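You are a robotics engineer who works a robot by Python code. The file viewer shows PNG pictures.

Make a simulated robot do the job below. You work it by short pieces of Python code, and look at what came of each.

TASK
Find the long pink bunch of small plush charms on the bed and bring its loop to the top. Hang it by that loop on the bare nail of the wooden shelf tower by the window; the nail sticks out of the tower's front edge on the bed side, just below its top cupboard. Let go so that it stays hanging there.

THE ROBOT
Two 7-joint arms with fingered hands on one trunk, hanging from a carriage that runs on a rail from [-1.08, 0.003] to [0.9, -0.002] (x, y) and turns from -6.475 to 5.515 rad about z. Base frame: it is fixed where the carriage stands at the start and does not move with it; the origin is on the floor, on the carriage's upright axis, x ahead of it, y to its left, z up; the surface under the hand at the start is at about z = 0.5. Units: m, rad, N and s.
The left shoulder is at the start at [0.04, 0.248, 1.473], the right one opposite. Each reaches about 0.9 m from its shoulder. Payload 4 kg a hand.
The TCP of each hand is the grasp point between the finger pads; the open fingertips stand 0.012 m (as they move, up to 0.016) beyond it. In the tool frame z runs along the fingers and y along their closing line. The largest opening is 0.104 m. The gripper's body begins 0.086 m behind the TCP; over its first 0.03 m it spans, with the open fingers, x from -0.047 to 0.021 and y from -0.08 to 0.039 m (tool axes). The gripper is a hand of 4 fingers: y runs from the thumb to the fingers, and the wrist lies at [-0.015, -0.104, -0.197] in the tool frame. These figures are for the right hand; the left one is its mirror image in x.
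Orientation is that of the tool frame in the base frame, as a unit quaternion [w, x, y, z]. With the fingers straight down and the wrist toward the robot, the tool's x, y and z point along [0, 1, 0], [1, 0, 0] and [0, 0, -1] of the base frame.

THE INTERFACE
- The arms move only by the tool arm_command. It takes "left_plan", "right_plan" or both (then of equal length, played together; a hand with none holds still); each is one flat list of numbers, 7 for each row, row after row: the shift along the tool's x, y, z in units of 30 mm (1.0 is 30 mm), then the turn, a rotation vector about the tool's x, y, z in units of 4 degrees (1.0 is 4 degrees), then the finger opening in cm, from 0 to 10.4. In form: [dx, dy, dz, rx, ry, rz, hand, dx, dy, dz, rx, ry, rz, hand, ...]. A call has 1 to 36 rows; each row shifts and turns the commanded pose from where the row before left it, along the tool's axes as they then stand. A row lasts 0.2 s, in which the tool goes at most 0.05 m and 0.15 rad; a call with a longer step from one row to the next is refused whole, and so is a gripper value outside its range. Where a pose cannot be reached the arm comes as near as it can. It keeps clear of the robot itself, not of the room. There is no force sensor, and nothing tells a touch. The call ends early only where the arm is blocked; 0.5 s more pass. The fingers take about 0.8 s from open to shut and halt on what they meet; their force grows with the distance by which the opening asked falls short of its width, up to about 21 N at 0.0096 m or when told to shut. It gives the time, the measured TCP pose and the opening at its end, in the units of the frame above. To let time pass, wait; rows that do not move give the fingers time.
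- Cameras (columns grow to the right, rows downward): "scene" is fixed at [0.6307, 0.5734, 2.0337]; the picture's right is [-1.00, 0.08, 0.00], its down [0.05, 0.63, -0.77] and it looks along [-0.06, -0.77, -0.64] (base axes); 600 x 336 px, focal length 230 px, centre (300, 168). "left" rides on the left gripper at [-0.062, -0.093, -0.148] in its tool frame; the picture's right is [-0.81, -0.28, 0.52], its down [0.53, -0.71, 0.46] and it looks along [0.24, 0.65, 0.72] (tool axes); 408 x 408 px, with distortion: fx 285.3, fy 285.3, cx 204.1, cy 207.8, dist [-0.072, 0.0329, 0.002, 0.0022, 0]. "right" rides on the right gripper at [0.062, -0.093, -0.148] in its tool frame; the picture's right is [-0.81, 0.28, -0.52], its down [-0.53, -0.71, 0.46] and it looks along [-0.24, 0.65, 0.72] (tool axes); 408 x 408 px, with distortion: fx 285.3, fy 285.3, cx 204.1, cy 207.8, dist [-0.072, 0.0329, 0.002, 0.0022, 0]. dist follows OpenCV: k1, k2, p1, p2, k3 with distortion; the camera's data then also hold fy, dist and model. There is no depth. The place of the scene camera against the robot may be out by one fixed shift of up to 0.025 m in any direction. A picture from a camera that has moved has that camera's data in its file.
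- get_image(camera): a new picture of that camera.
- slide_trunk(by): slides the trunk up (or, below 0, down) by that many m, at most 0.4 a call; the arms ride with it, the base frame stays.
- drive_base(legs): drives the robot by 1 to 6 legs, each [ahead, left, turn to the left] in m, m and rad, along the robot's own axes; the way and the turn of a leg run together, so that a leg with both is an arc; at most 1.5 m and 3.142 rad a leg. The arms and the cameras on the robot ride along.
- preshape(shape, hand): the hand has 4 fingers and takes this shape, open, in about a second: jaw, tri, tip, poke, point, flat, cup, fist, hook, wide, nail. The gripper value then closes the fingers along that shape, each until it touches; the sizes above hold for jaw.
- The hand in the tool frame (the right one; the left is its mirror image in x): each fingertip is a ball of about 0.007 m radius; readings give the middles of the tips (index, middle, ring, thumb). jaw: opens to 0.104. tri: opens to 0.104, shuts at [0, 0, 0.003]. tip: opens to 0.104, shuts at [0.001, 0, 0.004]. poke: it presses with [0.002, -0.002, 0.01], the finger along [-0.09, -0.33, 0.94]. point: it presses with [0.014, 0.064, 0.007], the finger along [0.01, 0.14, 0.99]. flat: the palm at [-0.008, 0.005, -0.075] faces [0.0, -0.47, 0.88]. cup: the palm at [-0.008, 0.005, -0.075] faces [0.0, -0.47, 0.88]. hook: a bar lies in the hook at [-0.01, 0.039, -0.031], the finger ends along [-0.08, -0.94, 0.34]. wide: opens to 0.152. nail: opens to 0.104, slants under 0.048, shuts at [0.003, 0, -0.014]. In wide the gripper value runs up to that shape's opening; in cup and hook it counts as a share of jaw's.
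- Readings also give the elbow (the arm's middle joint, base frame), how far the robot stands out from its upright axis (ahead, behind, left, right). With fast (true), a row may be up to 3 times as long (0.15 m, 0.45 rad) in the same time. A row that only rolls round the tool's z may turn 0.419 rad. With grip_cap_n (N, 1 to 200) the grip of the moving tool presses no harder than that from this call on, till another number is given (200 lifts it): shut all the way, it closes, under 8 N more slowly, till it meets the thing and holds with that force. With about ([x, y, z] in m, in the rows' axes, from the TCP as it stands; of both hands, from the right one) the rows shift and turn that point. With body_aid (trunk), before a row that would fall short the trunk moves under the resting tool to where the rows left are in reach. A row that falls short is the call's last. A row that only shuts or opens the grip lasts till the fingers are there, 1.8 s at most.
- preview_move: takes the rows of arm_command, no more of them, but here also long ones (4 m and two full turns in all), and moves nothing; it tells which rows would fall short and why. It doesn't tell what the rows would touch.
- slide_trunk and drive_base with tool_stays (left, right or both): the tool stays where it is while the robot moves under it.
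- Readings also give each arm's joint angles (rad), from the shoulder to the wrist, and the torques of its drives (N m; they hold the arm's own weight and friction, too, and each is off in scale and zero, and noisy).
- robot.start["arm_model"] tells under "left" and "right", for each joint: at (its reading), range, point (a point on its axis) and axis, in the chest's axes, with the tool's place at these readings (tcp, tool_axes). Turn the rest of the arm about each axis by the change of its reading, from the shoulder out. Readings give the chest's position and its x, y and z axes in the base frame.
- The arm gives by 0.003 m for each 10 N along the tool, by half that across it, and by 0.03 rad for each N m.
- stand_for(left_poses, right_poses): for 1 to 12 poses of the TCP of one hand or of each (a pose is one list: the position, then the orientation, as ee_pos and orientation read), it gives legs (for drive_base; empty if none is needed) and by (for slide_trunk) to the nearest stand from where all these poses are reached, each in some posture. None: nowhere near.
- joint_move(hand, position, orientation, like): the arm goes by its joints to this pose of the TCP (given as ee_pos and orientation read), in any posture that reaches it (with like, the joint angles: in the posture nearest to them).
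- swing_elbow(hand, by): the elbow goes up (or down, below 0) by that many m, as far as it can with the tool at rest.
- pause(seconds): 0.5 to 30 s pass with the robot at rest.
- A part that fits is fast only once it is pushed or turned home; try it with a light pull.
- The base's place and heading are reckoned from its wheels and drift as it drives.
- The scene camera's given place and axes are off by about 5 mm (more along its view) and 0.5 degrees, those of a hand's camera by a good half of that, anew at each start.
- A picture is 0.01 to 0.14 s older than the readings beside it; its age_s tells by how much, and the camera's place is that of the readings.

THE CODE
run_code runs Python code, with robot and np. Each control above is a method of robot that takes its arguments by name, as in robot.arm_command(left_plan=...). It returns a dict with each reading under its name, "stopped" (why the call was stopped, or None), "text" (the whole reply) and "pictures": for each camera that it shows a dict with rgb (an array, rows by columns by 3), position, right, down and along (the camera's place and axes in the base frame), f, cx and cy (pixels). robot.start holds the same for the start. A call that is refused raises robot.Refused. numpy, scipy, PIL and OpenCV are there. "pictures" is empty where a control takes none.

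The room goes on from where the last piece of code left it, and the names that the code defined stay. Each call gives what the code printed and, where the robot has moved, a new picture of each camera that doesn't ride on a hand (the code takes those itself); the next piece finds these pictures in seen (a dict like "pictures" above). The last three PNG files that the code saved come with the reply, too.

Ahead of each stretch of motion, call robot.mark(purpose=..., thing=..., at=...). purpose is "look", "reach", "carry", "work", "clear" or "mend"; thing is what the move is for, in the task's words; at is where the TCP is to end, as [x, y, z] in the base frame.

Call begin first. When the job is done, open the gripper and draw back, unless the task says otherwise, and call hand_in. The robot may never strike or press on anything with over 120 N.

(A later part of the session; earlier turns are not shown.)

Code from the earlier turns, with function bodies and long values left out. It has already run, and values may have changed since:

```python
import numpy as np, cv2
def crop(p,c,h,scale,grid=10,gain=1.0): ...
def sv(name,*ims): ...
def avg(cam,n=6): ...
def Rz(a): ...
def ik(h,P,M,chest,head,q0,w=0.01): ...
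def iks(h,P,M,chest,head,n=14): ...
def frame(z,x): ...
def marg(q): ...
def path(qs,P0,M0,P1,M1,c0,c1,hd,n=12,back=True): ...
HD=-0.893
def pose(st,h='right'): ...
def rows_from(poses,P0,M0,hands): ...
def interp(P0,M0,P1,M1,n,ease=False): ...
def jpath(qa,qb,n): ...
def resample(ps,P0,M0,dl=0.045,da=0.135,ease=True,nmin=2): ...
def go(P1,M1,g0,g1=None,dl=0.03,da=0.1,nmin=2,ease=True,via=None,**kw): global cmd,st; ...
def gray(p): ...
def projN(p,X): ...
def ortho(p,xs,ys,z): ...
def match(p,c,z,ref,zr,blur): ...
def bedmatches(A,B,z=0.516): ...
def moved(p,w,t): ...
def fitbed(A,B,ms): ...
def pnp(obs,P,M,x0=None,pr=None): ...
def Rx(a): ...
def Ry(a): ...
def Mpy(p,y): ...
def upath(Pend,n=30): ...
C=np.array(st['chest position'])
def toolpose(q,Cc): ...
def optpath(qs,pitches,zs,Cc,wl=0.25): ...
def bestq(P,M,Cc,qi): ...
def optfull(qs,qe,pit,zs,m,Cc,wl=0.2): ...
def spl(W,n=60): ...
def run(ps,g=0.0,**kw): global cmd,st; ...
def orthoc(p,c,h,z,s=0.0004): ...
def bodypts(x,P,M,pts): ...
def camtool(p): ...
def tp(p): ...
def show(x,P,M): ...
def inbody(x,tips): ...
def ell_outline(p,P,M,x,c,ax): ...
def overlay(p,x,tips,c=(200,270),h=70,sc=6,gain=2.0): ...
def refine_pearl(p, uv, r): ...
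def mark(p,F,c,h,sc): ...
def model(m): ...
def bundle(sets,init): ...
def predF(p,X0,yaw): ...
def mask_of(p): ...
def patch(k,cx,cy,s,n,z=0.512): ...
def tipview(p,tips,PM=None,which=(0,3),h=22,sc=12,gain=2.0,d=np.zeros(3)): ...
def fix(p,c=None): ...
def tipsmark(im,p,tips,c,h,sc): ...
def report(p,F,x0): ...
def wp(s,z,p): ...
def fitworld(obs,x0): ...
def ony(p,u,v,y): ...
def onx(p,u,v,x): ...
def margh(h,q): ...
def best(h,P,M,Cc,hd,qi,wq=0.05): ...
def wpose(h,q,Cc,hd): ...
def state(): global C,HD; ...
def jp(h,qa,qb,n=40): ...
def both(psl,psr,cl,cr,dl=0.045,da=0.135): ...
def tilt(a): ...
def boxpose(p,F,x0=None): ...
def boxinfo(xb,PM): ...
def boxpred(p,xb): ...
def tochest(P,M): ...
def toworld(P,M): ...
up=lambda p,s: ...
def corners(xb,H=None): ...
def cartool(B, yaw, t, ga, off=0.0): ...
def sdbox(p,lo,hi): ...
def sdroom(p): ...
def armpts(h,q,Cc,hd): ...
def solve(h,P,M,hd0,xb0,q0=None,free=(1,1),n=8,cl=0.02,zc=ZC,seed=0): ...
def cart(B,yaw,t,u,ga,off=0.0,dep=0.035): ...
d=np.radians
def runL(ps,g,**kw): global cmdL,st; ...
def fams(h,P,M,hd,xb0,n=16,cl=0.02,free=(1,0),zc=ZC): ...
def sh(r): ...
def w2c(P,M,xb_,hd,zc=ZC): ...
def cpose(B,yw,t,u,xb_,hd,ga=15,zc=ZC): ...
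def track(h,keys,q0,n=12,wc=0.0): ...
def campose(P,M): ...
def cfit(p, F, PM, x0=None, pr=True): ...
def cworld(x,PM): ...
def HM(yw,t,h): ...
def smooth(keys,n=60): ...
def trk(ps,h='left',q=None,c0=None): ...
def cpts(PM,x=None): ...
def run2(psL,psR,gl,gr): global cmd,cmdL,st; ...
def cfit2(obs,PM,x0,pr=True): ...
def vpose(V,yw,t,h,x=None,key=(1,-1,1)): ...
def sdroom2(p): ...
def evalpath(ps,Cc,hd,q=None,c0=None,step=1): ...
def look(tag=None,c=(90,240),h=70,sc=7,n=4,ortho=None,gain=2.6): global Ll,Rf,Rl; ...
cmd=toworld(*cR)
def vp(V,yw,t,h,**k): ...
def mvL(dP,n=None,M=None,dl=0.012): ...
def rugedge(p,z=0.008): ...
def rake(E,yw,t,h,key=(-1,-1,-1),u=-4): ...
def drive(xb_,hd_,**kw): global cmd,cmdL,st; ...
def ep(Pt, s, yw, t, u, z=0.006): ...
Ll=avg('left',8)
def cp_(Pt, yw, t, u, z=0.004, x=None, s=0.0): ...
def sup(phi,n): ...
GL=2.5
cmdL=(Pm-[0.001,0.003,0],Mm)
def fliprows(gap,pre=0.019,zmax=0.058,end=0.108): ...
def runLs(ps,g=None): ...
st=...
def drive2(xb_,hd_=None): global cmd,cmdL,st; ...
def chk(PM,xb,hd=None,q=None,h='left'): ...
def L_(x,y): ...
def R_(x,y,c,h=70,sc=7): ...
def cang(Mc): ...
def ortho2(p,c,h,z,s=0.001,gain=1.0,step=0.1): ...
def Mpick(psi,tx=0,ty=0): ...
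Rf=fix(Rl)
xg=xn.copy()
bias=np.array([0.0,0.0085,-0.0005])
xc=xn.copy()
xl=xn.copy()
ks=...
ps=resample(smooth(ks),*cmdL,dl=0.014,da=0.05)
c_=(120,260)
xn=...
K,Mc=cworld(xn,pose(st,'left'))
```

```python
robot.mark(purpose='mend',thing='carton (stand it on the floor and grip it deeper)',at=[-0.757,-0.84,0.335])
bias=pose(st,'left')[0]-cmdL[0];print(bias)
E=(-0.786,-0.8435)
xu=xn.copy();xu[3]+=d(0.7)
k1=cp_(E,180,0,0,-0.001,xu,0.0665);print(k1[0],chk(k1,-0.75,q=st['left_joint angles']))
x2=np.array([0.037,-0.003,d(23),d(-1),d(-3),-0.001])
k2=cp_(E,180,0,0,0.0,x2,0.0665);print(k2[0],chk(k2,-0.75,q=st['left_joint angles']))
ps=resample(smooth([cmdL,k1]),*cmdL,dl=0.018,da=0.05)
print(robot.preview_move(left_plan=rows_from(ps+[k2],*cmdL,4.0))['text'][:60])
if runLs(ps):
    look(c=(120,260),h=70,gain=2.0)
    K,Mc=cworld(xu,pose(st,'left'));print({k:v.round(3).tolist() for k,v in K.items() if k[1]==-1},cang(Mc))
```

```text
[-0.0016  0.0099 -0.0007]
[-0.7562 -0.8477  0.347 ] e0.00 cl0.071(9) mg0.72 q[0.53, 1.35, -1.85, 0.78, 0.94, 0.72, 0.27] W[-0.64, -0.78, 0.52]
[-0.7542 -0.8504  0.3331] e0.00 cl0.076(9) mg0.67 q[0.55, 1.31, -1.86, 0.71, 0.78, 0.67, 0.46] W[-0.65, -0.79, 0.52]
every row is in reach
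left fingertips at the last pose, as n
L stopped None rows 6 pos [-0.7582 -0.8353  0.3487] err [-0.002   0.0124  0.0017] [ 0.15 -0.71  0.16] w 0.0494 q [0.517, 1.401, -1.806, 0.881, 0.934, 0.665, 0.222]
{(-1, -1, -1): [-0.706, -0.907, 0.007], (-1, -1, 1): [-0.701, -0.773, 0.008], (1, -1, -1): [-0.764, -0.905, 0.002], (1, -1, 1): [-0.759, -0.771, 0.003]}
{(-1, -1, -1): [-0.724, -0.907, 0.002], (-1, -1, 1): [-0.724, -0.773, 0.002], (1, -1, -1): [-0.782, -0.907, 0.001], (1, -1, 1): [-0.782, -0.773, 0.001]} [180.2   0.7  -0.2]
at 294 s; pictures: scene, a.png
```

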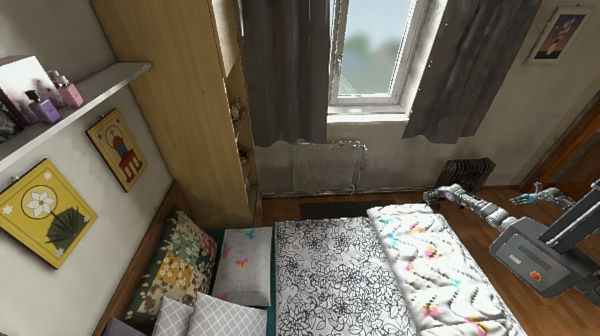

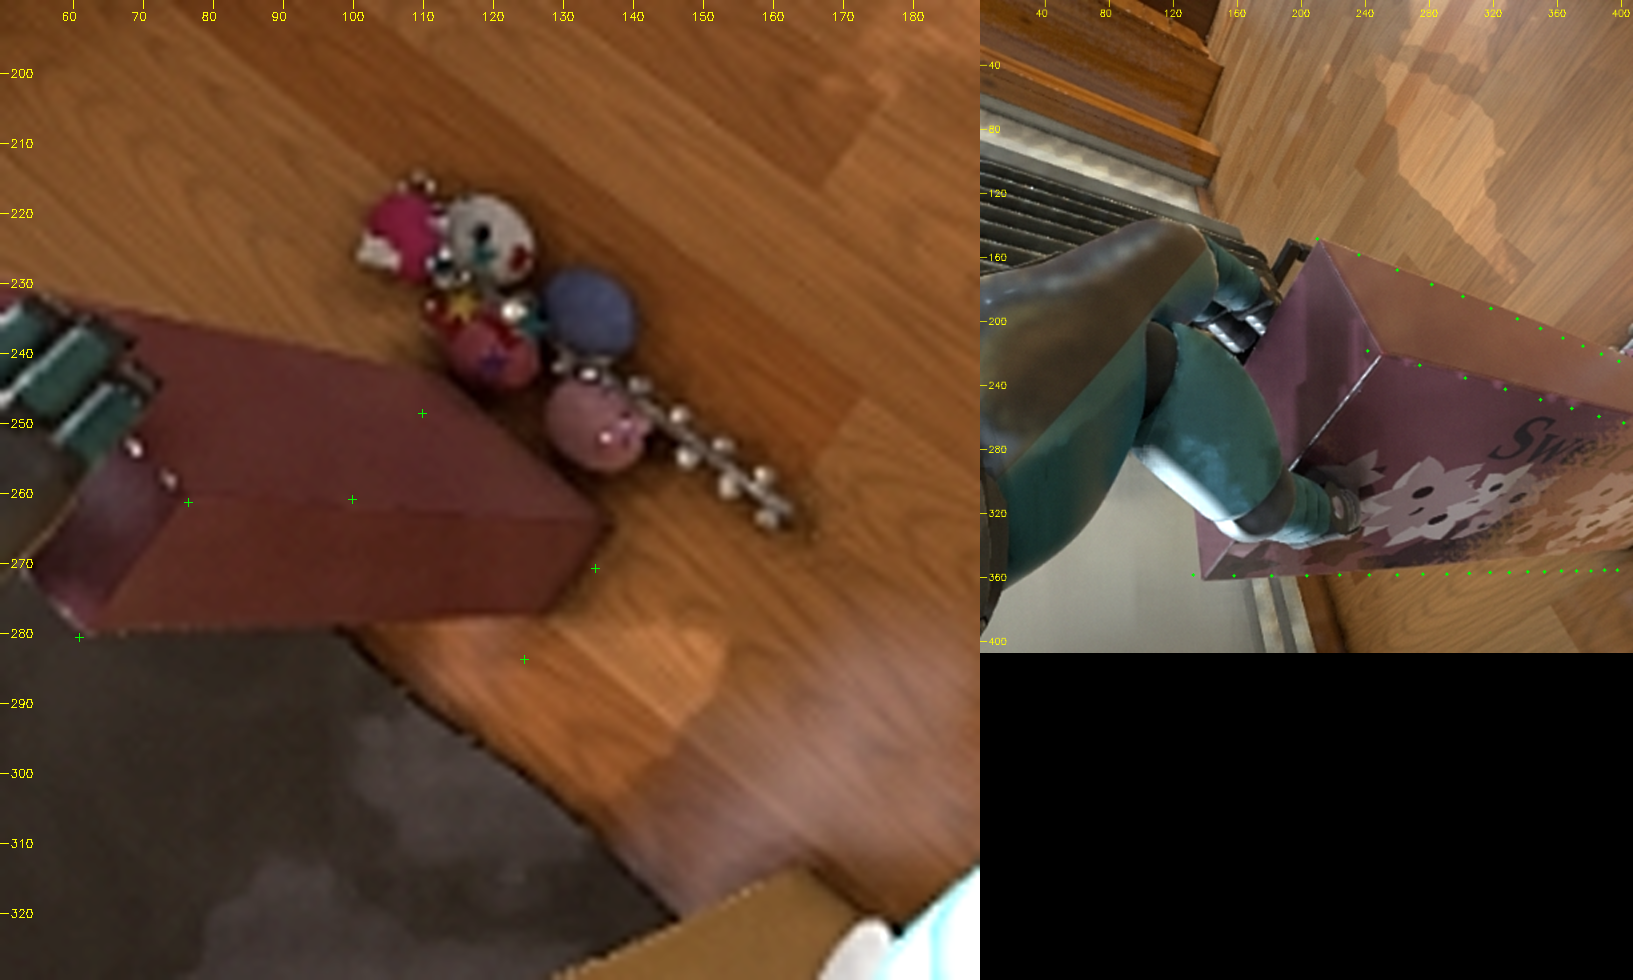

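```python
c_=(120,260)
xn=cfit2([(Ll,{(1,1,1):L_(1319,239),(-1,1,1):L_(1381,354),(-1,1,-1):L_(1203,579)},1),(Rf,{(-1,1,1):R_(88,632,c_),(-1,-1,1):R_(543,614,c_),(1,-1,1):R_(613,521,c_),(1,1,1):R_(183,497,c_),(1,-1,-1):R_(426,375,c_)},1)],pose(st,'left'),xu)
K,Mc=cworld(xn,pose(st,'left'));print({k:v.round(3).tolist() for k,v in K.items() if k[1]==-1},cang(Mc))
an=cang(Mc);bias=pose(st,'left')[0]-cmdL[0]
if abs(an[1])<3 and abs(an[2])<3:
    E=((K[(1,-1,1)]+K[(1,-1,-1)])/2)[:2]
    k2=cp_(E,an[0],0,0,0.0,x2,0.0665);print(k2[0]-cmdL[0])
    mid=interp(*cmdL,*k2,3)
    runL([cmdL]+mid+[k2],np.array([7.0,7.0,7.0,7.0,GL]))
    look(c=(120,260),h=70,gain=2.0)
```

```text
depth 0.0221 off -0.0064 ga 26.1 rx 3.1 rz -4.1 y -0.0004 res [ 0.1  1.6  0.4 -0.7 -1.5 -0.1  0.3  0.6  0.8  0.3  0.3  0.6  1.1  0.3
  1.6  0. ]
{(-1, -1, -1): [-0.726, -0.912, 0.002], (-1, -1, 1): [-0.724, -0.778, 0.001], (1, -1, -1): [-0.785, -0.911, 0.002], (1, -1, 1): [-0.782, -0.777, 0.001]} [179.    0.8   0.5]
[ 0.005  -0.0063 -0.0163]
L stopped None rows 5 pos [-0.7533 -0.8445  0.3324] err [-0.0022  0.0095  0.0017] [-0.02 -0.9   0.34] w 0.0501 q [0.559, 1.332, -1.862, 0.759, 0.775, 0.644, 0.431]
{(-1, -1, -1): [-0.673, -0.895, -0.008], (-1, -1, 1): [-0.672, -0.762, 0.001], (1, -1, -1): [-0.73, -0.894, -0.017], (1, -1, 1): [-0.729, -0.761, -0.008]}
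at 297 s; pictures: scene, a.png
```

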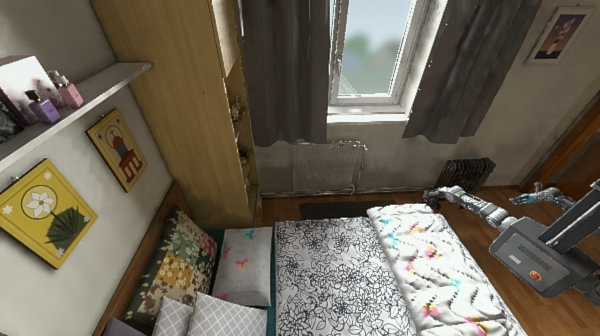

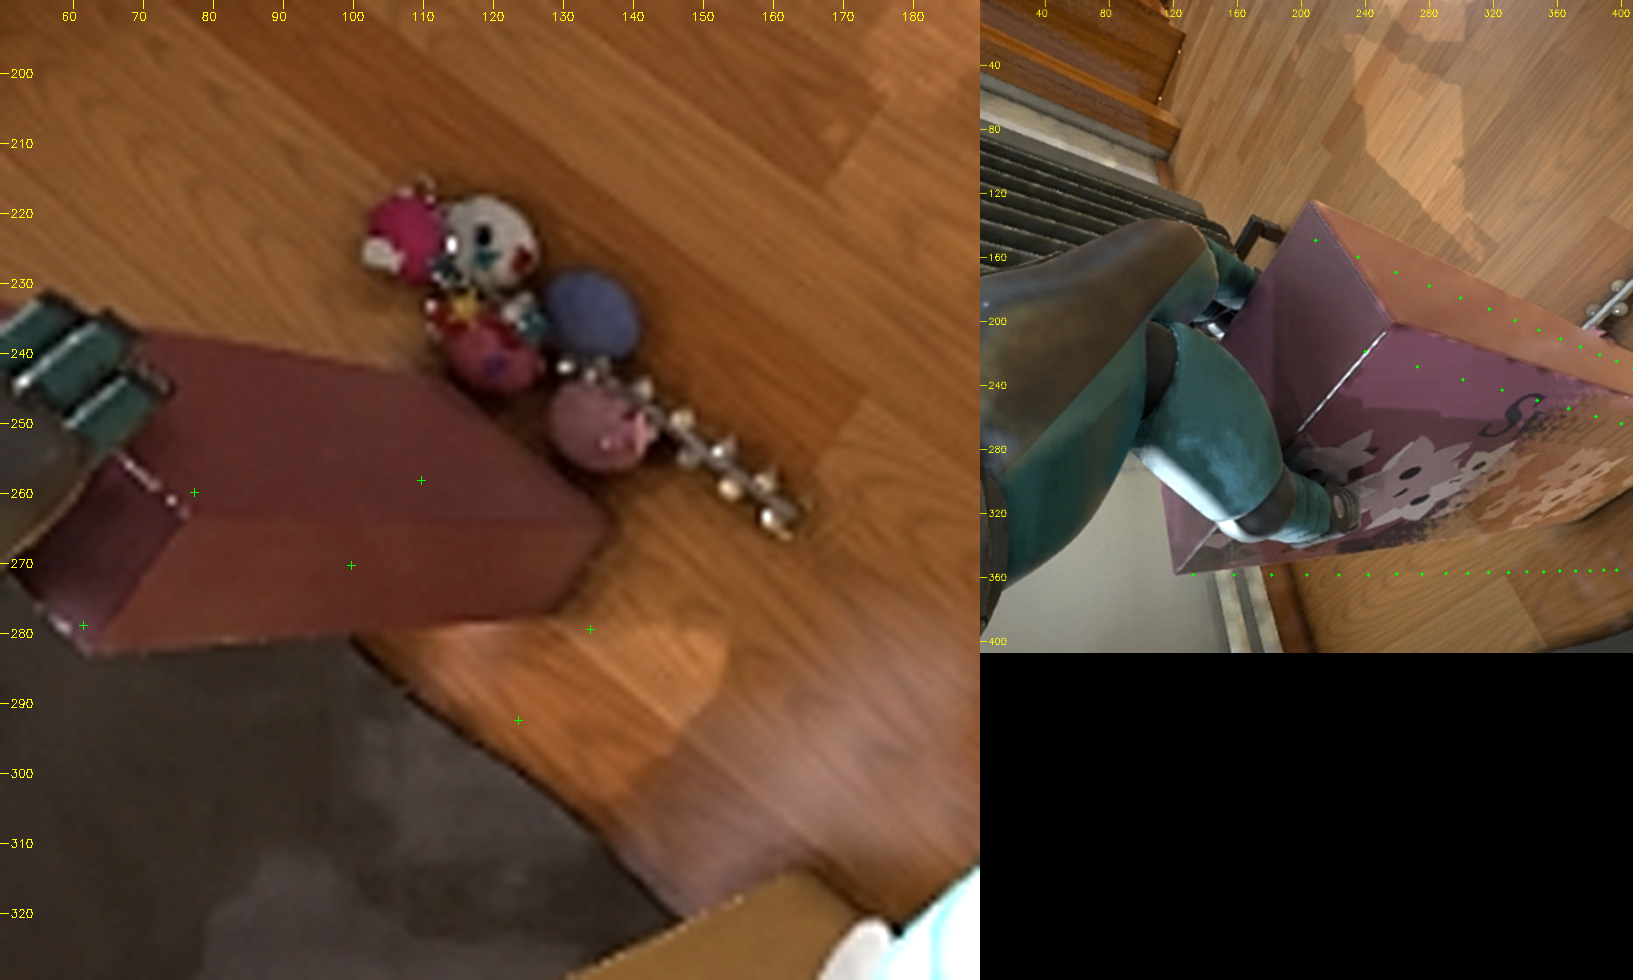

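```python
c_=(120,260)
xn=cfit2([(Ll,{(1,1,1):L_(1313,200),(-1,1,1):L_(1394,323),(-1,1,-1):L_(1177,574)},1),(Rf,{(-1,1,1):R_(90,656,c_),(-1,-1,1):R_(546,616,c_),(1,-1,1):R_(617,524,c_),(1,1,1):R_(188,516,c_),(1,-1,-1):R_(428,377,c_)},1)],pose(st,'left'),x2)
K,Mc=cworld(xn,pose(st,'left'));print({k:v.round(3).tolist() for k,v in K.items() if k[1]==-1},cang(Mc))
xc=xn.copy();xl=xn.copy();xl[3]+=d(1.0);bias=pose(st,'left')[0]-cmdL[0]
def comkey(cx,cy,ph,t=9,u=-1,z=0.008,s=0.083):
    n=np.array([np.cos(d(ph)),np.sin(d(ph))]);return cp_(np.array([cx,cy])-0.046*n,ph,t,u,z,xl,s)
R0=0.19;cen=np.array([-0.838,-0.865+R0])
arc=[comkey(*(cen+R0*np.array([np.cos(d(ph+90)),np.sin(d(ph+90))])),ph-(4 if ph>95 else 0),t=min(9,4+(176-ph)*0.4)) for ph in(176,165,150,135,120,105,92)]
ps=resample(smooth([cmdL]+arc),*cmdL,dl=0.02,da=0.07);print(len(ps))
for xb in(-0.75,-0.83):
    print(xb);Cc=C+[xb+0.75,0,0];qs,_=best('left',*cmdL,Cc,HD,st['left_joint angles'])
    o=evalpath(ps,Cc,HD,q=qs,step=4)
```

```text
depth 0.0371 off 0.0054 ga 21.9 rx -1.9 rz -3.3 y 0.0003 res [-0.5  1.8  0.8 -0.7 -1.6 -0.4  0.9  0.3  1.2  0.5  0.3  0.5  0.8  0.6
  1.5  0.4]
{(-1, -1, -1): [-0.724, -0.912, 0.001], (-1, -1, 1): [-0.724, -0.779, -0.001], (1, -1, -1): [-0.783, -0.911, 0.001], (1, -1, 1): [-0.782, -0.778, -0.001]} [179.6  -0.    1. ]
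25
-0.75
 q [ 0.54  1.23 -1.9   0.55  0.74  0.75  0.53] e0.00 arm cl 0.088(pt9) carton cl 0.169 W [-0.65 -0.8   0.52] E [-0.66 -0.54  0.76]
 q [ 0.68  1.02 -2.07  0.19  0.48  0.91  0.76] e0.99 arm cl 0.116(pt4) carton cl 0.204 W [-0.73 -0.83  0.55] E [-0.72 -0.53  0.72]
 q [ 0.8   0.95 -2.1   0.18  0.29  0.95  0.68] e2.16 arm cl 0.143(pt3) carton cl 0.238 W [-0.8  -0.83  0.55] E [-0.75 -0.53  0.72]
 q [ 0.86  0.9  -2.04  0.18  0.1   1.04  0.54] e2.99 arm cl 0.163(pt3) carton cl 0.268 W [-0.84 -0.82  0.56] E [-0.77 -0.52  0.73]
 q [ 0.9   0.85 -1.95  0.18 -0.11  1.14  0.41] e3.15 arm cl 0.182(pt3) carton cl 0.282 W [-0.89 -0.81  0.56] E [-0.79 -0.52  0.73]
 q [ 0.93  0.8  -1.86  0.18 -0.31  1.25  0.27] e2.63 arm cl 0.201(pt3) carton cl 0.287 W [-0.93 -0.8   0.56] E [-0.81 -0.51  0.73]
 q [ 0.94  0.74 -1.82  0.19 -0.44  1.33  0.17] e0.92 arm cl 0.214(pt1) carton cl 0.280 W [-0.96 -0.78  0.55] E [-0.83 -0.5   0.72]
-0.83
 q [ 0.28  1.16 -1.85  0.31  0.89  0.96  0.54] e0.02 arm cl 0.081(pt4) carton cl 0.169 W [-0.65 -0.8   0.52] E [-0.72 -0.52  0.73]
 q [ 0.51  1.08 -2.01  0.19  0.61  0.99  0.65] e1.09 arm cl 0.124(pt4) carton cl 0.204 W [-0.73 -0.83  0.55] E [-0.76 -0.53  0.72]
 q [ 0.67  1.03 -2.08  0.18  0.41  1.03  0.57] e1.58 arm cl 0.159(pt3) carton cl 0.238 W [-0.8  -0.84  0.55] E [-0.79 -0.53  0.72]
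 q [ 0.76  0.99 -2.07  0.18  0.24  1.12  0.43] e1.95 arm cl 0.182(pt3) carton cl 0.268 W [-0.85 -0.83  0.55] E [-0.81 -0.53  0.72]
 q [ 0.82  0.94 -2.04  0.18  0.08  1.22  0.3 ] e1.69 arm cl 0.203(pt3) carton cl 0.282 W [-0.89 -0.83  0.55] E [-0.84 -0.52  0.72]
 q [ 0.86  0.88 -2.05  0.19 -0.06  1.31  0.15] e0.78 arm cl 0.223(pt3) carton cl 0.287 W [-0.94 -0.81  0.55] E [-0.86 -0.52  0.72]
 q [ 1.04  1.02 -2.13  0.61 -0.22  1.17  0.08] e0.00 arm cl 0.242(pt3) carton cl 0.280 W [-0.97 -0.78  0.54] E [-0.84 -0.54  0.77]
at 297 s; pictures: none, as the robot has not moved
```

```python
xl=xc.copy();xl[3]+=d(1.0)
def mkarc(R0=0.18,tm=17,phs=(177,168,155,140,125,110,95)):
    cen=np.array([-0.836,-0.865+R0])
    arc=[comkey(*(cen+R0*np.array([np.cos(d(ph+90)),np.sin(d(ph+90))])),ph-(3 if ph>100 else 0),t=min(tm,9+(177-ph)*0.8),u=1) for ph in phs]
    return resample(smooth([cmdL]+arc),*cmdL,dl=0.02,da=0.07)
ps=mkarc();print(len(ps))
for xb in(-0.75,-0.81):
    print(xb);Cc=C+[xb+0.75,0,0];qs,_=best('left',*cmdL,Cc,HD,st['left_joint angles'])
    o=evalpath(ps,Cc,HD,q=qs,step=4)
print(robot.preview_move(left_plan=rows_from(ps,*cmdL,4.0))['text'][:300])
```

```text
27
-0.75
 q [ 0.56  1.26 -1.89  0.61  0.74  0.71  0.51] e0.00 arm cl 0.084(pt9) carton cl 0.167 W [-0.66 -0.8   0.52] E [-0.65 -0.55  0.77]
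 q [ 0.88  1.2  -2.09  0.63  0.33  0.57  0.77] e0.00 arm cl 0.123(pt9) carton cl 0.191 W [-0.75 -0.81  0.54] E [-0.7  -0.55  0.78]
 q [ 0.98  1.05 -2.17  0.53  0.06  0.61  0.89] e0.00 arm cl 0.163(pt4) carton cl 0.218 W [-0.83 -0.81  0.54] E [-0.74 -0.55  0.76]
 q [ 1.    1.   -2.16  0.5   0.01  0.71  0.71] e0.00 arm cl 0.177(pt3) carton cl 0.247 W [-0.87 -0.8   0.54] E [-0.76 -0.54  0.76]
 q [ 1.05  0.99 -2.16  0.56 -0.07  0.78  0.54] e0.00 arm cl 0.189(pt3) carton cl 0.265 W [-0.9  -0.79  0.54] E [-0.77 -0.54  0.77]
 q [ 1.11  1.   -2.17  0.68 -0.17  0.82  0.39] e0.00 arm cl 0.200(pt3) carton cl 0.268 W [-0.92 -0.77  0.54] E [-0.77 -0.54  0.78]
 q [ 1.17  1.05 -2.17  0.87 -0.33  0.82  0.28] e0.00 arm cl 0.205(pt4) carton cl 0.257 W [-0.93 -0.74  0.54] E [-0.76 -0.55  0.79]
-0.81
 q [ 0.38  1.24 -1.86  0.5   0.86  0.85  0.47] e0.00 arm cl 0.084(pt9) carton cl 0.167 W [-0.66 -0.8   0.52] E [-0.7  -0.54  0.75]
 q [ 0.75  1.28 -2.01  0.65  0.42  0.63  0.65] e0.00 arm cl 0.123(pt9) carton cl 0.191 W [-0.75 -0.81  0.54] E [-0.73 -0.55  0.78]
 q [ 0.95  1.18 -2.15  0.66  0.14  0.59  0.75] e0.00 arm cl 0.164(pt9) carton cl 0.218 W [-0.83 -0.81  0.54] E [-0.76 -0.55  0.78]
 q [ 1.    1.15 -2.15  0.68  0.04  0.67  0.6 ] e0.00 arm cl 0.182(pt9) carton cl 0.247 W [-0.87 -0.8   0.54] E [-0.78 -0.55  0.78]
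 q [ 1.05  1.15 -2.16  0.75 -0.05  0.73  0.45] e0.00 arm cl 0.196(pt9) carton cl 0.265 W [-0.9  -0.79  0.54] E [-0.78 -0.56  0.79]
 q [ 1.11  1.16 -2.17  0.86 -0.18  0.77  0.32] e0.00 arm cl 0.207(pt9) carton cl 0.268 W [-0.92 -0.77  0.54] E [-0.78 -0.56  0.8 ]
 q [ 1.16  1.2  -2.17  1.02 -0.35  0.78  0.22] e0.00 arm cl 0.212(pt9) carton cl 0.257 W [-0.93 -0.74  0.54] E [-0.78 -0.56  0.81]
every row is in reach
left fingertips at the last pose, as now bent (base frame): [[-0.997, -0.646, 0.316], [-1.013, -0.645, 0.322], [-1.027, -0.643, 0.331], [-1.0, -0.711, 0.34]]
at 297 s; pictures: scene
```

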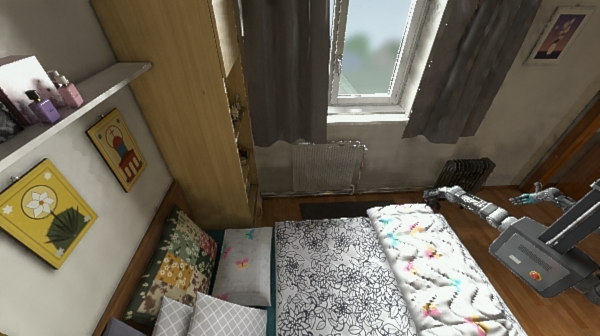

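```python
robot.mark(purpose='mend',thing='bunch of plush charms (steer it round the corner of the bed)',at=[-0.96,-0.78,0.33])
ps=mkarc(phs=(177,168,155,137))
runLs(ps)
look(c=(150,210),h=80,sc=6,ortho=(-0.93,-0.80),gain=2.0)
```

```text
L stopped None rows 17 pos [-0.9621 -0.7858  0.3317] err [-0.0014  0.0117 -0.0019] [ 0.1  -0.81  0.31] w 0.0496 q [1.068, 1.028, -2.138, 0.651, -0.14, 0.705, 0.646]
{(-1, -1, -1): [-0.922, -0.917, 0.022], (-1, -1, 1): [-0.826, -0.825, 0.021], (1, -1, -1): [-0.961, -0.877, 0.005], (1, -1, 1): [-0.865, -0.785, 0.005]}
at 301 s; pictures: scene, a.png, b.png
```

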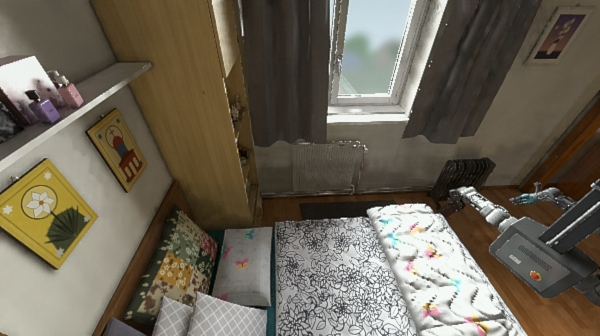

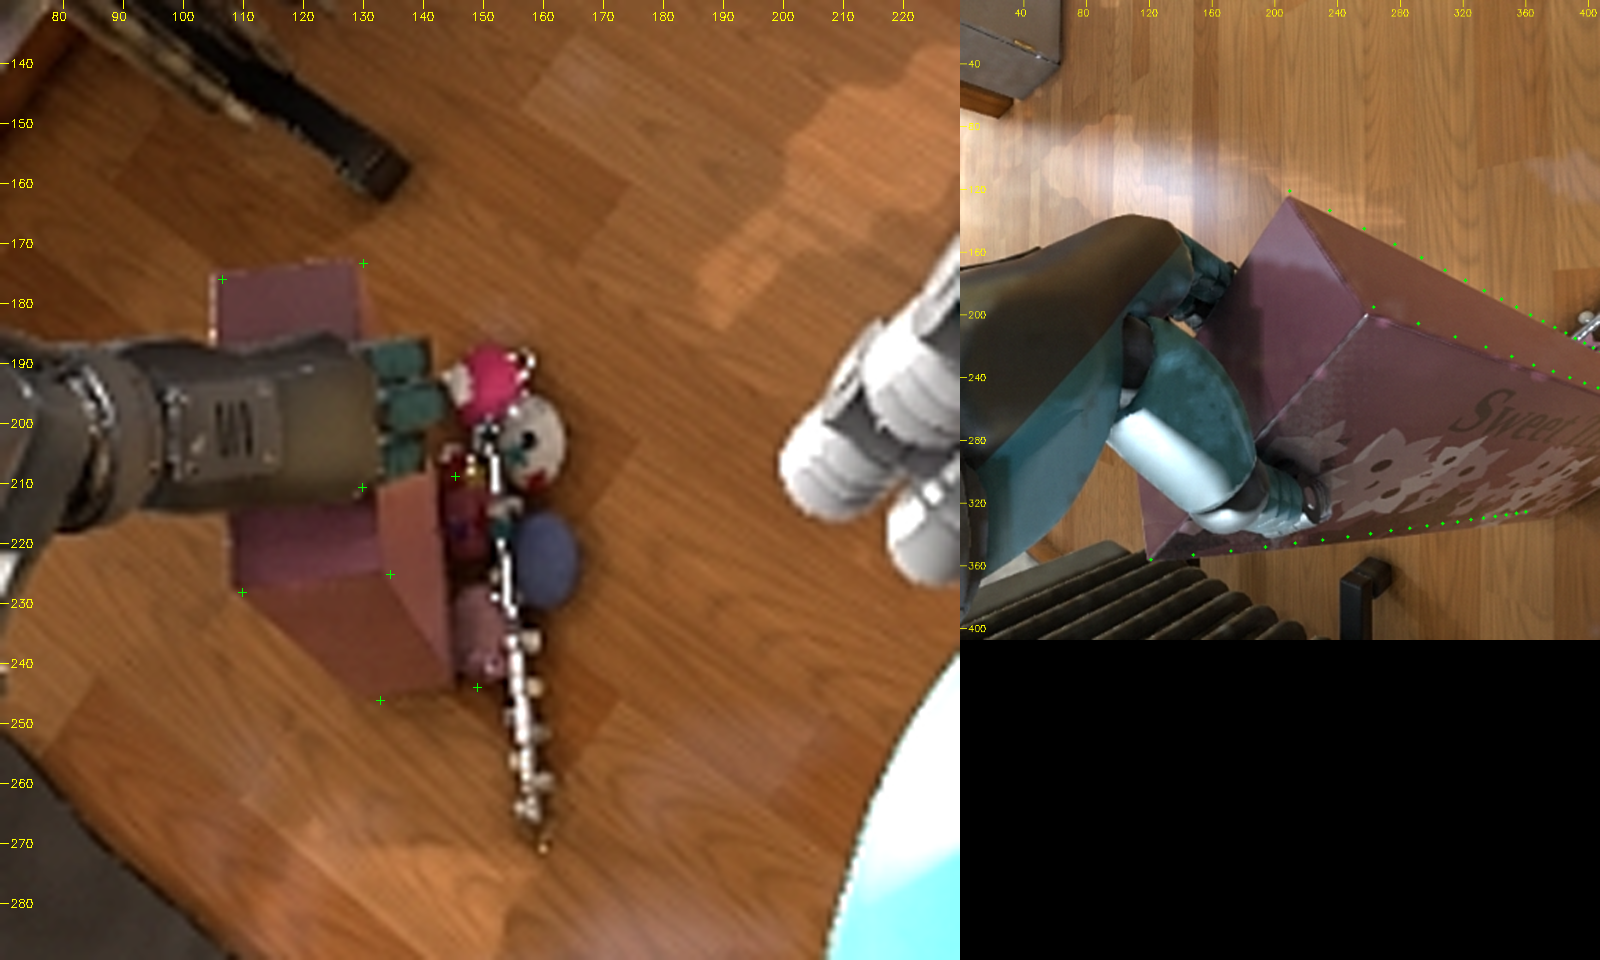

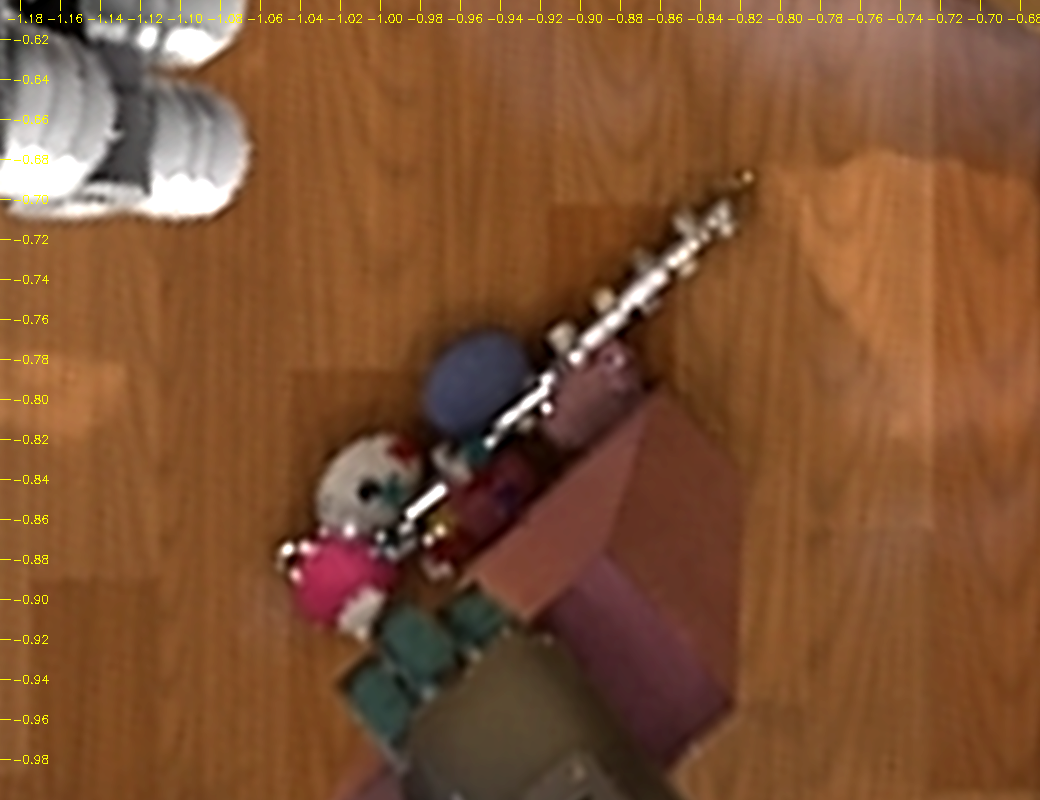

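```python
sv('a.png',ortho2(Ll,(-1.4,-0.4),(0.8,0.7),0.0,s=0.0015,gain=1.4,step=0.2))
S=avg('scene',2);sv('b.png',crop(S,(510,230),90,5,grid=20,gain=1.5))
bias=pose(st,'left')[0]-cmdL[0];xl=xc.copy();xl[3]+=d(1.8)
R0=0.18;cen=np.array([-0.836,-0.865+R0])
ks=[comkey(*(cen+R0*np.array([np.cos(d(ph+90)),np.sin(d(ph+90))])),ph-(3 if ph>100 else 2),t=17,u=1,s=0.087,z=0.007) for ph in(125,110,96)]
ks+=[comkey(-1.02,y,90,t=17,u=1,s=0.087,z=0.007) for y in(-0.62,-0.52,-0.39)]
ps=resample(smooth([cmdL]+ks),*cmdL,dl=0.024,da=0.07);print(len(ps))
o=evalpath(ps,C,HD,step=4)
print(robot.preview_move(left_plan=rows_from(ps,*cmdL,4.0))['text'][:200])
```

```text
25
 q [ 1.03  1.   -2.1   0.56 -0.11  0.77  0.59] e0.00 arm cl 0.185(pt3) carton cl 0.263 W [-0.89 -0.79  0.55] E [-0.76 -0.54  0.76]
 q [ 1.08  1.01 -2.11  0.66 -0.19  0.83  0.43] e0.00 arm cl 0.195(pt3) carton cl 0.266 W [-0.91 -0.77  0.55] E [-0.76 -0.55  0.77]
 q [ 1.14  1.04 -2.14  0.8  -0.3   0.86  0.29] e0.00 arm cl 0.203(pt4) carton cl 0.257 W [-0.93 -0.75  0.55] E [-0.76 -0.55  0.79]
 q [ 1.24  1.13 -2.17  1.13 -0.5   0.74  0.33] e0.00 arm cl 0.198(pt9) carton cl 0.245 W [-0.94 -0.69  0.55] E [-0.74 -0.56  0.81]
 q [ 1.27  1.2  -2.18  1.49 -0.81  0.53  0.64] e0.00 arm cl 0.179(pt9) carton cl 0.245 W [-0.94 -0.59  0.55] E [-0.72 -0.56  0.82]
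 q [ 1.26  1.19 -2.18  1.74 -1.27  0.38  1.15] e0.00 arm cl 0.178(pt9) carton cl 0.245 W [-0.94 -0.5   0.55] E [-0.72 -0.56  0.82]
 q [ 1.21  1.13 -2.16  1.88 -1.8   0.34  1.73] e0.00 arm cl 0.178(pt9) carton cl 0.245 W [-0.94 -0.43  0.55] E [-0.74 -0.56  0.81]
every row is in reach
left fingertips at the last pose, as now bent (base frame): [[-0.995, -0.339, 0.32], [-1.011, -0.336, 0.326], [-1.025, -0.333, 0.336], [-1.005, -0.403, 0.343]]
at 301 s; pictures: scene, a.png, b.png
```

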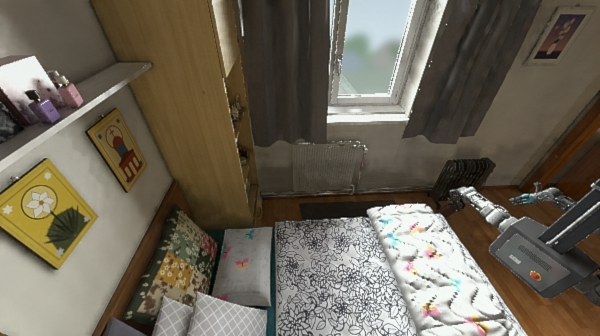

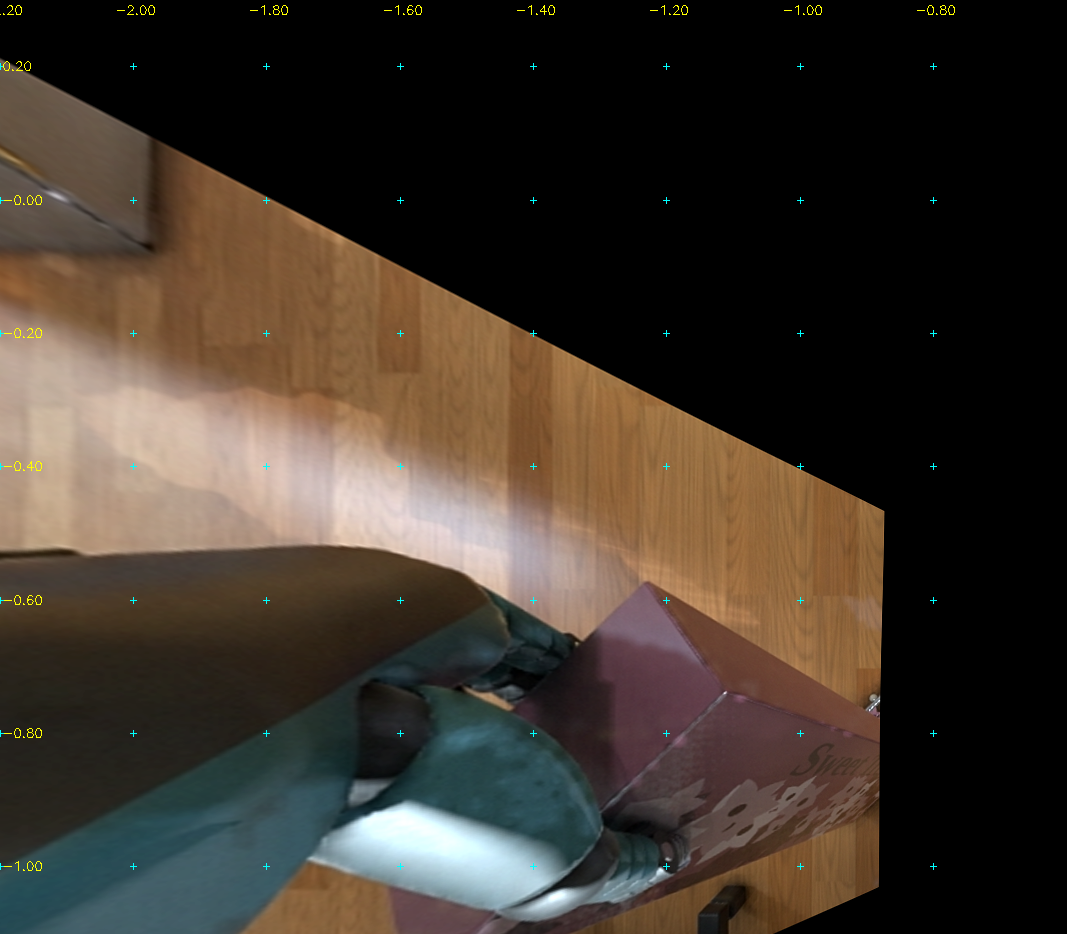

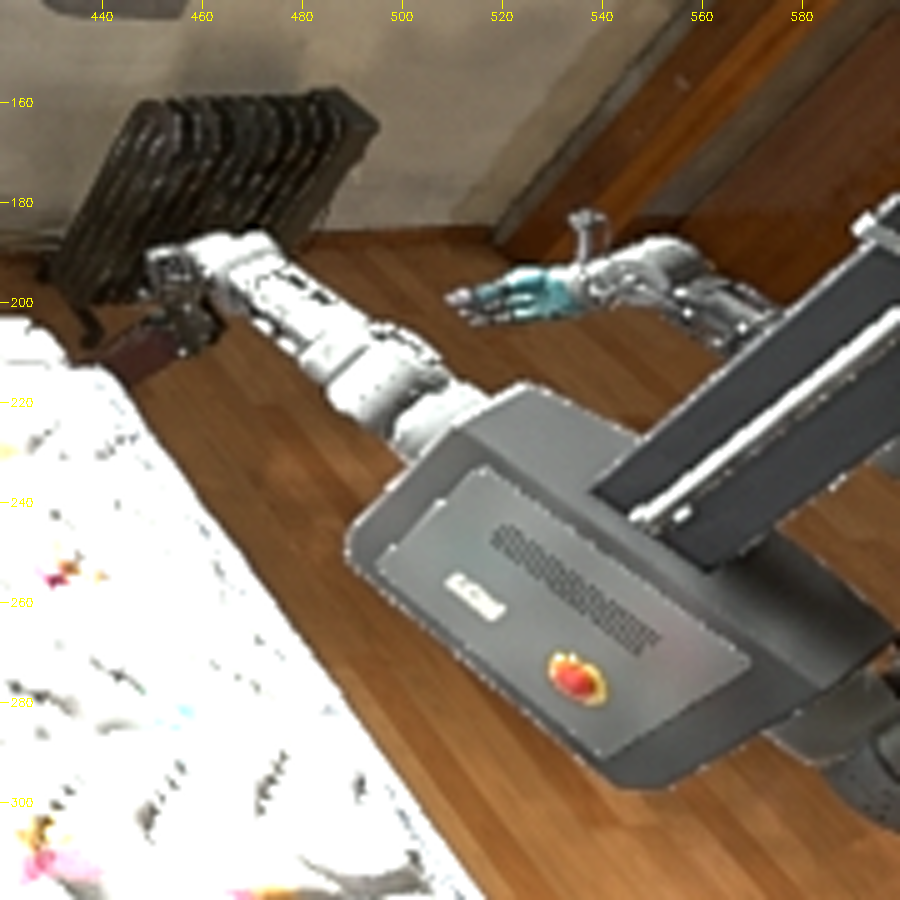

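```python
qh=None
for hd in(-1.4,-1.2,-1.0):
  for (xp,yp) in((-1.17,-0.36),(-1.19,-0.30)):
    r=solve('right',np.array([xp,yp,0.014]),Mpick(26),hd,-1.0,free=(1,0),n=6,seed=1,zc=0.88)
    print(hd,xp,yp,sh(r))
ks=[comkey(-0.965,-0.796,122,t=17,u=1,s=0.087,z=0.007),comkey(-0.98,-0.77,115,t=17,u=1,s=0.087,z=0.007)]
ks+=[comkey(-0.98+l*np.cos(d(115)),-0.77+l*np.sin(d(115)),115,t=17,u=1,s=0.087,z=0.007) for l in(0.1,0.3,0.50)]
ps=resample(smooth([cmdL]+ks),*cmdL,dl=0.026,da=0.07);print(len(ps))
o=evalpath(ps,C,HD,step=4)
print(robot.preview_move(left_plan=rows_from(ps,*cmdL,4.0))['text'][:200])
```

```text
-1.4 -1.17 -0.36 e1.64 cl0.443 mg0.17 xb-0.99 q[0.19, 0.11, -0.62, 0.21, 0.11, 0.3, 0.27] W[-1.23, -0.27, 0.23]
-1.4 -1.19 -0.3 e0.32 cl0.465 mg0.23 xb-1.01 q[0.08, 0.11, -0.6, 0.27, 0.23, 0.35, 0.12] W[-1.25, -0.21, 0.21]
-1.2 -1.17 -0.36 e0.57 cl0.444 mg0.21 xb-1.01 q[0.1, 0.15, -0.62, 0.24, 0.48, 0.35, 0.09] W[-1.23, -0.27, 0.22]
-1.2 -1.19 -0.3 e0.00 cl0.465 mg0.36 xb-1.00 q[-0.02, 0.26, -0.92, 0.39, 0.97, 0.43, -0.11] W[-1.25, -0.21, 0.21]
-1.0 -1.17 -0.36 e0.05 cl0.445 mg0.32 xb-1.04 q[-0.05, 0.09, -0.04, 0.35, 0.08, 0.34, 0.11] W[-1.23, -0.27, 0.21]
-1.0 -1.19 -0.3 e0.00 cl0.465 mg0.41 xb-1.00 q[0.04, 0.34, -1.72, 0.44, 1.94, 0.69, -0.15] W[-1.25, -0.21, 0.21]
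26
 q [ 1.02  1.   -2.1   0.56 -0.11  0.78  0.58] e0.00 arm cl 0.184(pt3) carton cl 0.261 W [-0.89 -0.79  0.55] E [-0.76 -0.54  0.76]
 q [ 1.07  1.05 -2.11  0.68 -0.18  0.83  0.41] e0.00 arm cl 0.186(pt4) carton cl 0.252 W [-0.89 -0.78  0.55] E [-0.75 -0.55  0.78]
 q [ 1.23  1.13 -2.18  1.12 -0.42  0.56  0.62] e0.00 arm cl 0.186(pt9) carton cl 0.256 W [-0.93 -0.69  0.55] E [-0.74 -0.56  0.81]
 q [ 1.29  1.1  -2.19  1.38 -0.8   0.36  1.07] e0.00 arm cl 0.214(pt9) carton cl 0.266 W [-0.98 -0.6   0.55] E [-0.75 -0.56  0.82]
 q [ 1.31  0.98 -2.19  1.53 -1.42  0.28  1.79] e0.00 arm cl 0.250(pt3) carton cl 0.303 W [-1.02 -0.51  0.55] E [-0.79 -0.55  0.81]
 q [ 1.26  0.82 -2.1   1.57 -1.97  0.35  2.44] e0.00 arm cl 0.275(pt2) carton cl 0.347 W [-1.06 -0.41  0.55] E [-0.84 -0.53  0.79]
 q [ 1.12  0.66 -1.9   1.53 -2.17  0.52  2.62] e0.00 arm cl 0.264(pt1) carton cl 0.387 W [-1.11 -0.33  0.55] E [-0.87 -0.49  0.75]
every row is in reach
left fingertips at the last pose, as now bent (base frame): [[-1.192, -0.261, 0.317], [-1.207, -0.265, 0.323], [-1.221, -0.268, 0.332], [-1.173, -0.323, 0.341]]
at 301 s; pictures: scene
```

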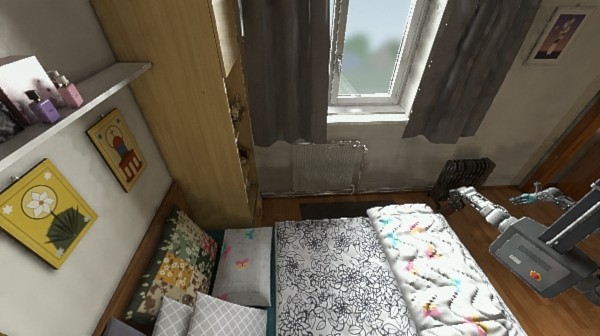

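```python
HDp,XBp=-1.1,-1.0;Cp=np.array([XBp,0,0.88])
Pp=np.array([-1.195,-0.29,0.014]);Mp=Mpick(24)
loc=lambda P,M,Cc,hd:(Rz(-hd)@(np.array(P)-Cc),Rz(-hd)@M)
for qi in([-0.05,0.2,-0.6,0.4,0.5,0.4,0.05],[-0.1,0.1,0,0.4,0,0.4,0.1]):
    qp,e=best('right',Pp,Mp,Cp,HDp,qi,wq=0.1);print(qp.round(2),e)
    o=track('right',[loc(Pp,Mp,Cp,HDp),loc(Pp+[0,0,0.12],Mp,Cp,HDp),loc(Pp+[0,0,0.25],Mp,Cp,HDp),loc(Pp+[0.0,-0.03,0.36],Mp,Cp,HDp)],qp,n=6)
    for qq,e in o[5::6]:
        _,_,A,r=armpts('right',qq,C,HD);print('  ',qq.round(2),'e%.2f'%e,'cl now %.3f'%(sdroom2(A)-r).min(),'E',A[1].round(2))
```

```text
[-0.18  0.21 -0.45  0.46  0.58  0.42 -0.04] 0.00612563953894778
   [-0.7   0.12  0.05  1.42  0.51 -0.09 -0.36] e0.00 cl now 0.054 E [-0.71  0.32  0.61]
   [-0.97 -0.03  0.2   1.97  0.45 -0.39 -0.39] e0.00 cl now 0.070 E [-0.63  0.31  0.67]
   [-1.04 -0.08  0.3   2.33  0.44 -0.69 -0.35] e0.00 cl now 0.073 E [-0.62  0.3   0.69]
[-0.2   0.12 -0.06  0.46 -0.01  0.39  0.17] 0.0063688564352677056
   [-0.7   0.17 -0.01  1.42  0.01 -0.07  0.19] e0.00 cl now 0.059 E [-0.72  0.34  0.62]
   [-1.    0.21  0.06  1.97  0.05 -0.34  0.2 ] e0.00 cl now 0.085 E [-0.66  0.37  0.68]
   [-1.1   0.14  0.22  2.33  0.28 -0.61 -0.01] e0.00 cl now 0.098 E [-0.63  0.37  0.71]
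at 301 s; pictures: none, as the robot has not moved
```

```python
for q_r in([-0.25,0.2,0.0,1.4,0.0,-0.2,0.17],[-0.3,0.25,0.0,1.5,0.0,-0.6,0.17],[-0.45,0.25,0.0,1.6,0.0,-0.6,0.17],[-0.3,0.3,-0.2,1.45,0.3,-0.5,0.0]):
    P,M,_=wpose('right',np.array(q_r),Cp,HDp);cp=campose(P,M);_,_,A,r=armpts('right',np.array(q_r),C,HD)
    print(q_r,P.round(2),'z',M[:,2].round(2),'cam',cp['position'].round(2),projN(cp,np.array([Pp,Pp+0.19*Mp[:,0],Pp-0.12*Mp[:,0]])).round(0).tolist(),'cl now %.2f'%(sdroom2(A)-r).min())
```

```text
[-0.25, 0.2, 0.0, 1.4, 0.0, -0.2, 0.17] [-1.09 -0.56  0.24] z [ 0.08 -0.3  -0.95] cam [-1.08 -0.41  0.35] [[-208221.0, 375961.0], [3298305992.0, -2171999028.0], [-8316.0, 39033.0]] cl now 0.13
[-0.3, 0.25, 0.0, 1.5, 0.0, -0.6, 0.17] [-1.15 -0.51  0.22] z [-0.14 -0.03 -0.99] cam [-1.1  -0.4   0.36] [[-241.0, 706.0], [-6439.0, 2708.0], [20.0, 649.0]] cl now 0.12
[-0.45, 0.25, 0.0, 1.6, 0.0, -0.6, 0.17] [-1.16 -0.45  0.21] z [-0.16  0.02 -0.99] cam [-1.12 -0.34  0.35] [[-41.0, 452.0], [-669.0, 421.0], [92.0, 489.0]] cl now 0.09
[-0.3, 0.3, -0.2, 1.45, 0.3, -0.5, 0.0] [-1.06 -0.44  0.19] z [ 0.01  0.06 -1.  ] cam [-1.07 -0.34  0.34] [[25.0, 601.0], [-237.0, 450.0], [158.0, 719.0]] cl now 0.13
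at 301 s; pictures: none, as the robot has not moved
```

```python
q_r,e=best('right',Pp+[0.03,-0.02,0.20],Mp,Cp,HDp,[-0.8,0.2,0.0,1.8,0.0,-0.3,0.19],wq=0.1);print(q_r.round(2),e)
P,M,_=wpose('right',np.array(q_r),Cp,HDp);cp=campose(P,M);print(projN(cp,np.array([Pp,Pp+0.1*Mp[:,0],Pp+0.19*Mp[:,0],Pp-0.12*Mp[:,0]])).round(0).tolist())
ks=[comkey(-0.965,-0.796,122,t=17,u=1,s=0.087,z=0.007),comkey(-0.98,-0.77,114,t=17,u=1,s=0.087,z=0.007)]
ks+=[comkey(-0.98+l*np.cos(d(114)),-0.77+l*np.sin(d(114)),114,t=17,u=1,s=0.087,z=0.007) for l in(0.1,0.3,0.535)]
psL=resample(smooth([cmdL]+ks),*cmdL,dl=0.024,da=0.07);n=len(psL);print(n)
qa=np.array(st['right_joint angles']);path=jp('right',qa,q_r,60)
off=(cmd[0]-wpose('right',qa,C,HD)[0]);print(off)
psR=resample(path,*cmd,dl=0.045,da=0.13,nmin=n);print(len(psR))
oR=trk(psR,'right');oL=trk(psL,'left')
for i in range(0,min(n,len(psR)),3):
    _,_,A,r=armpts('right',oR[i][0],C,HD);_,_,B,rb=armpts('left',oL[i][0],C,HD)
    dd=(np.linalg.norm(A[:,None]-B[None],axis=2)-r[:,None]-rb[None]).min()
    print(oR[i][0].round(2),'e%.2f'%oR[i][1],psR[i][0].round(2),'room %.2f arms %.2f'%((sdroom2(A)-r).min(),dd))
print(oR[-1][0].round(2))
```

```text
[-0.82  0.13  0.03  1.78  0.04 -0.32  0.13] 0.0037655714910418965
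[[118.0, 349.0], [34.0, 309.0], [-52.0, 267.0], [205.0, 389.0]]
30
[ 0.0049 -0.0076  0.0009]
48
[ 1.89 -0.24 -1.58  1.25 -1.34  1.06 -1.31] e0.00 [-0.99 -0.45  0.81] room 0.46 arms 0.19
[ 1.77 -0.2  -1.53  1.3  -1.2   0.95 -1.24] e0.00 [-0.95 -0.45  0.82] room 0.42 arms 0.17
[ 1.67 -0.17 -1.49  1.33 -1.    0.81 -1.19] e0.00 [-0.93 -0.46  0.85] room 0.40 arms 0.16
[ 1.55 -0.13 -1.45  1.36 -0.78  0.68 -1.18] e0.00 [-0.93 -0.46  0.88] room 0.40 arms 0.15
[ 1.42 -0.08 -1.4   1.39 -0.56  0.58 -1.18] e0.00 [-0.96 -0.46  0.9 ] room 0.42 arms 0.15
[ 1.26 -0.03 -1.31  1.43 -0.37  0.5  -1.18] e0.00 [-1.01 -0.45  0.92] room 0.42 arms 0.17
[ 1.07  0.01 -1.2   1.46 -0.24  0.44 -1.14] e0.00 [-1.07 -0.43  0.91] room 0.40 arms 0.17
[ 0.86  0.05 -1.08  1.49 -0.12  0.38 -1.1 ] e0.00 [-1.14 -0.41  0.87] room 0.37 arms 0.17
[ 0.65  0.07 -0.94  1.53 -0.    0.31 -1.06] e0.00 [-1.21 -0.38  0.81] room 0.34 arms 0.13
[ 0.43  0.09 -0.8   1.56  0.11  0.24 -1.01] e0.00 [-1.26 -0.33  0.72] room 0.30 arms 0.06
[-0.81 -0.02  0.14  1.78  0.33 -0.34 -0.3 ]
at 301 s; pictures: none, as the robot has not moved
```

```python
robot.mark(purpose='mend',thing='bunch of plush charms (push it toward the pick spot)',at=[-1.04,-0.66,0.333])
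line=lambda l:comkey(-0.98+l*np.cos(d(114)),-0.77+l*np.sin(d(114)),114,t=17,u=1,s=0.087,z=0.007)
runLs(resample(smooth([cmdL]+ks[:2]+[line(0.05),line(0.12)]),*cmdL,dl=0.022,da=0.07))
look(c=(185,225),h=80,sc=6,ortho=(-1.0,-0.68),gain=2.0)
```

```text
L stopped None rows 13 pos [-1.0196 -0.6328  0.334 ] err [-0.0019  0.0094 -0.0023] [ 0.06 -0.78  0.26] w 0.0496 q [1.295, 1.129, -2.231, 1.257, -0.541, 0.471, 0.771]
{(-1, -1, -1): [-1.029, -0.765, 0.022], (-1, -1, 1): [-0.907, -0.711, 0.021], (1, -1, -1): [-1.051, -0.714, 0.006], (1, -1, 1): [-0.93, -0.659, 0.006]}
at 304 s; pictures: scene, a.png, b.png
```

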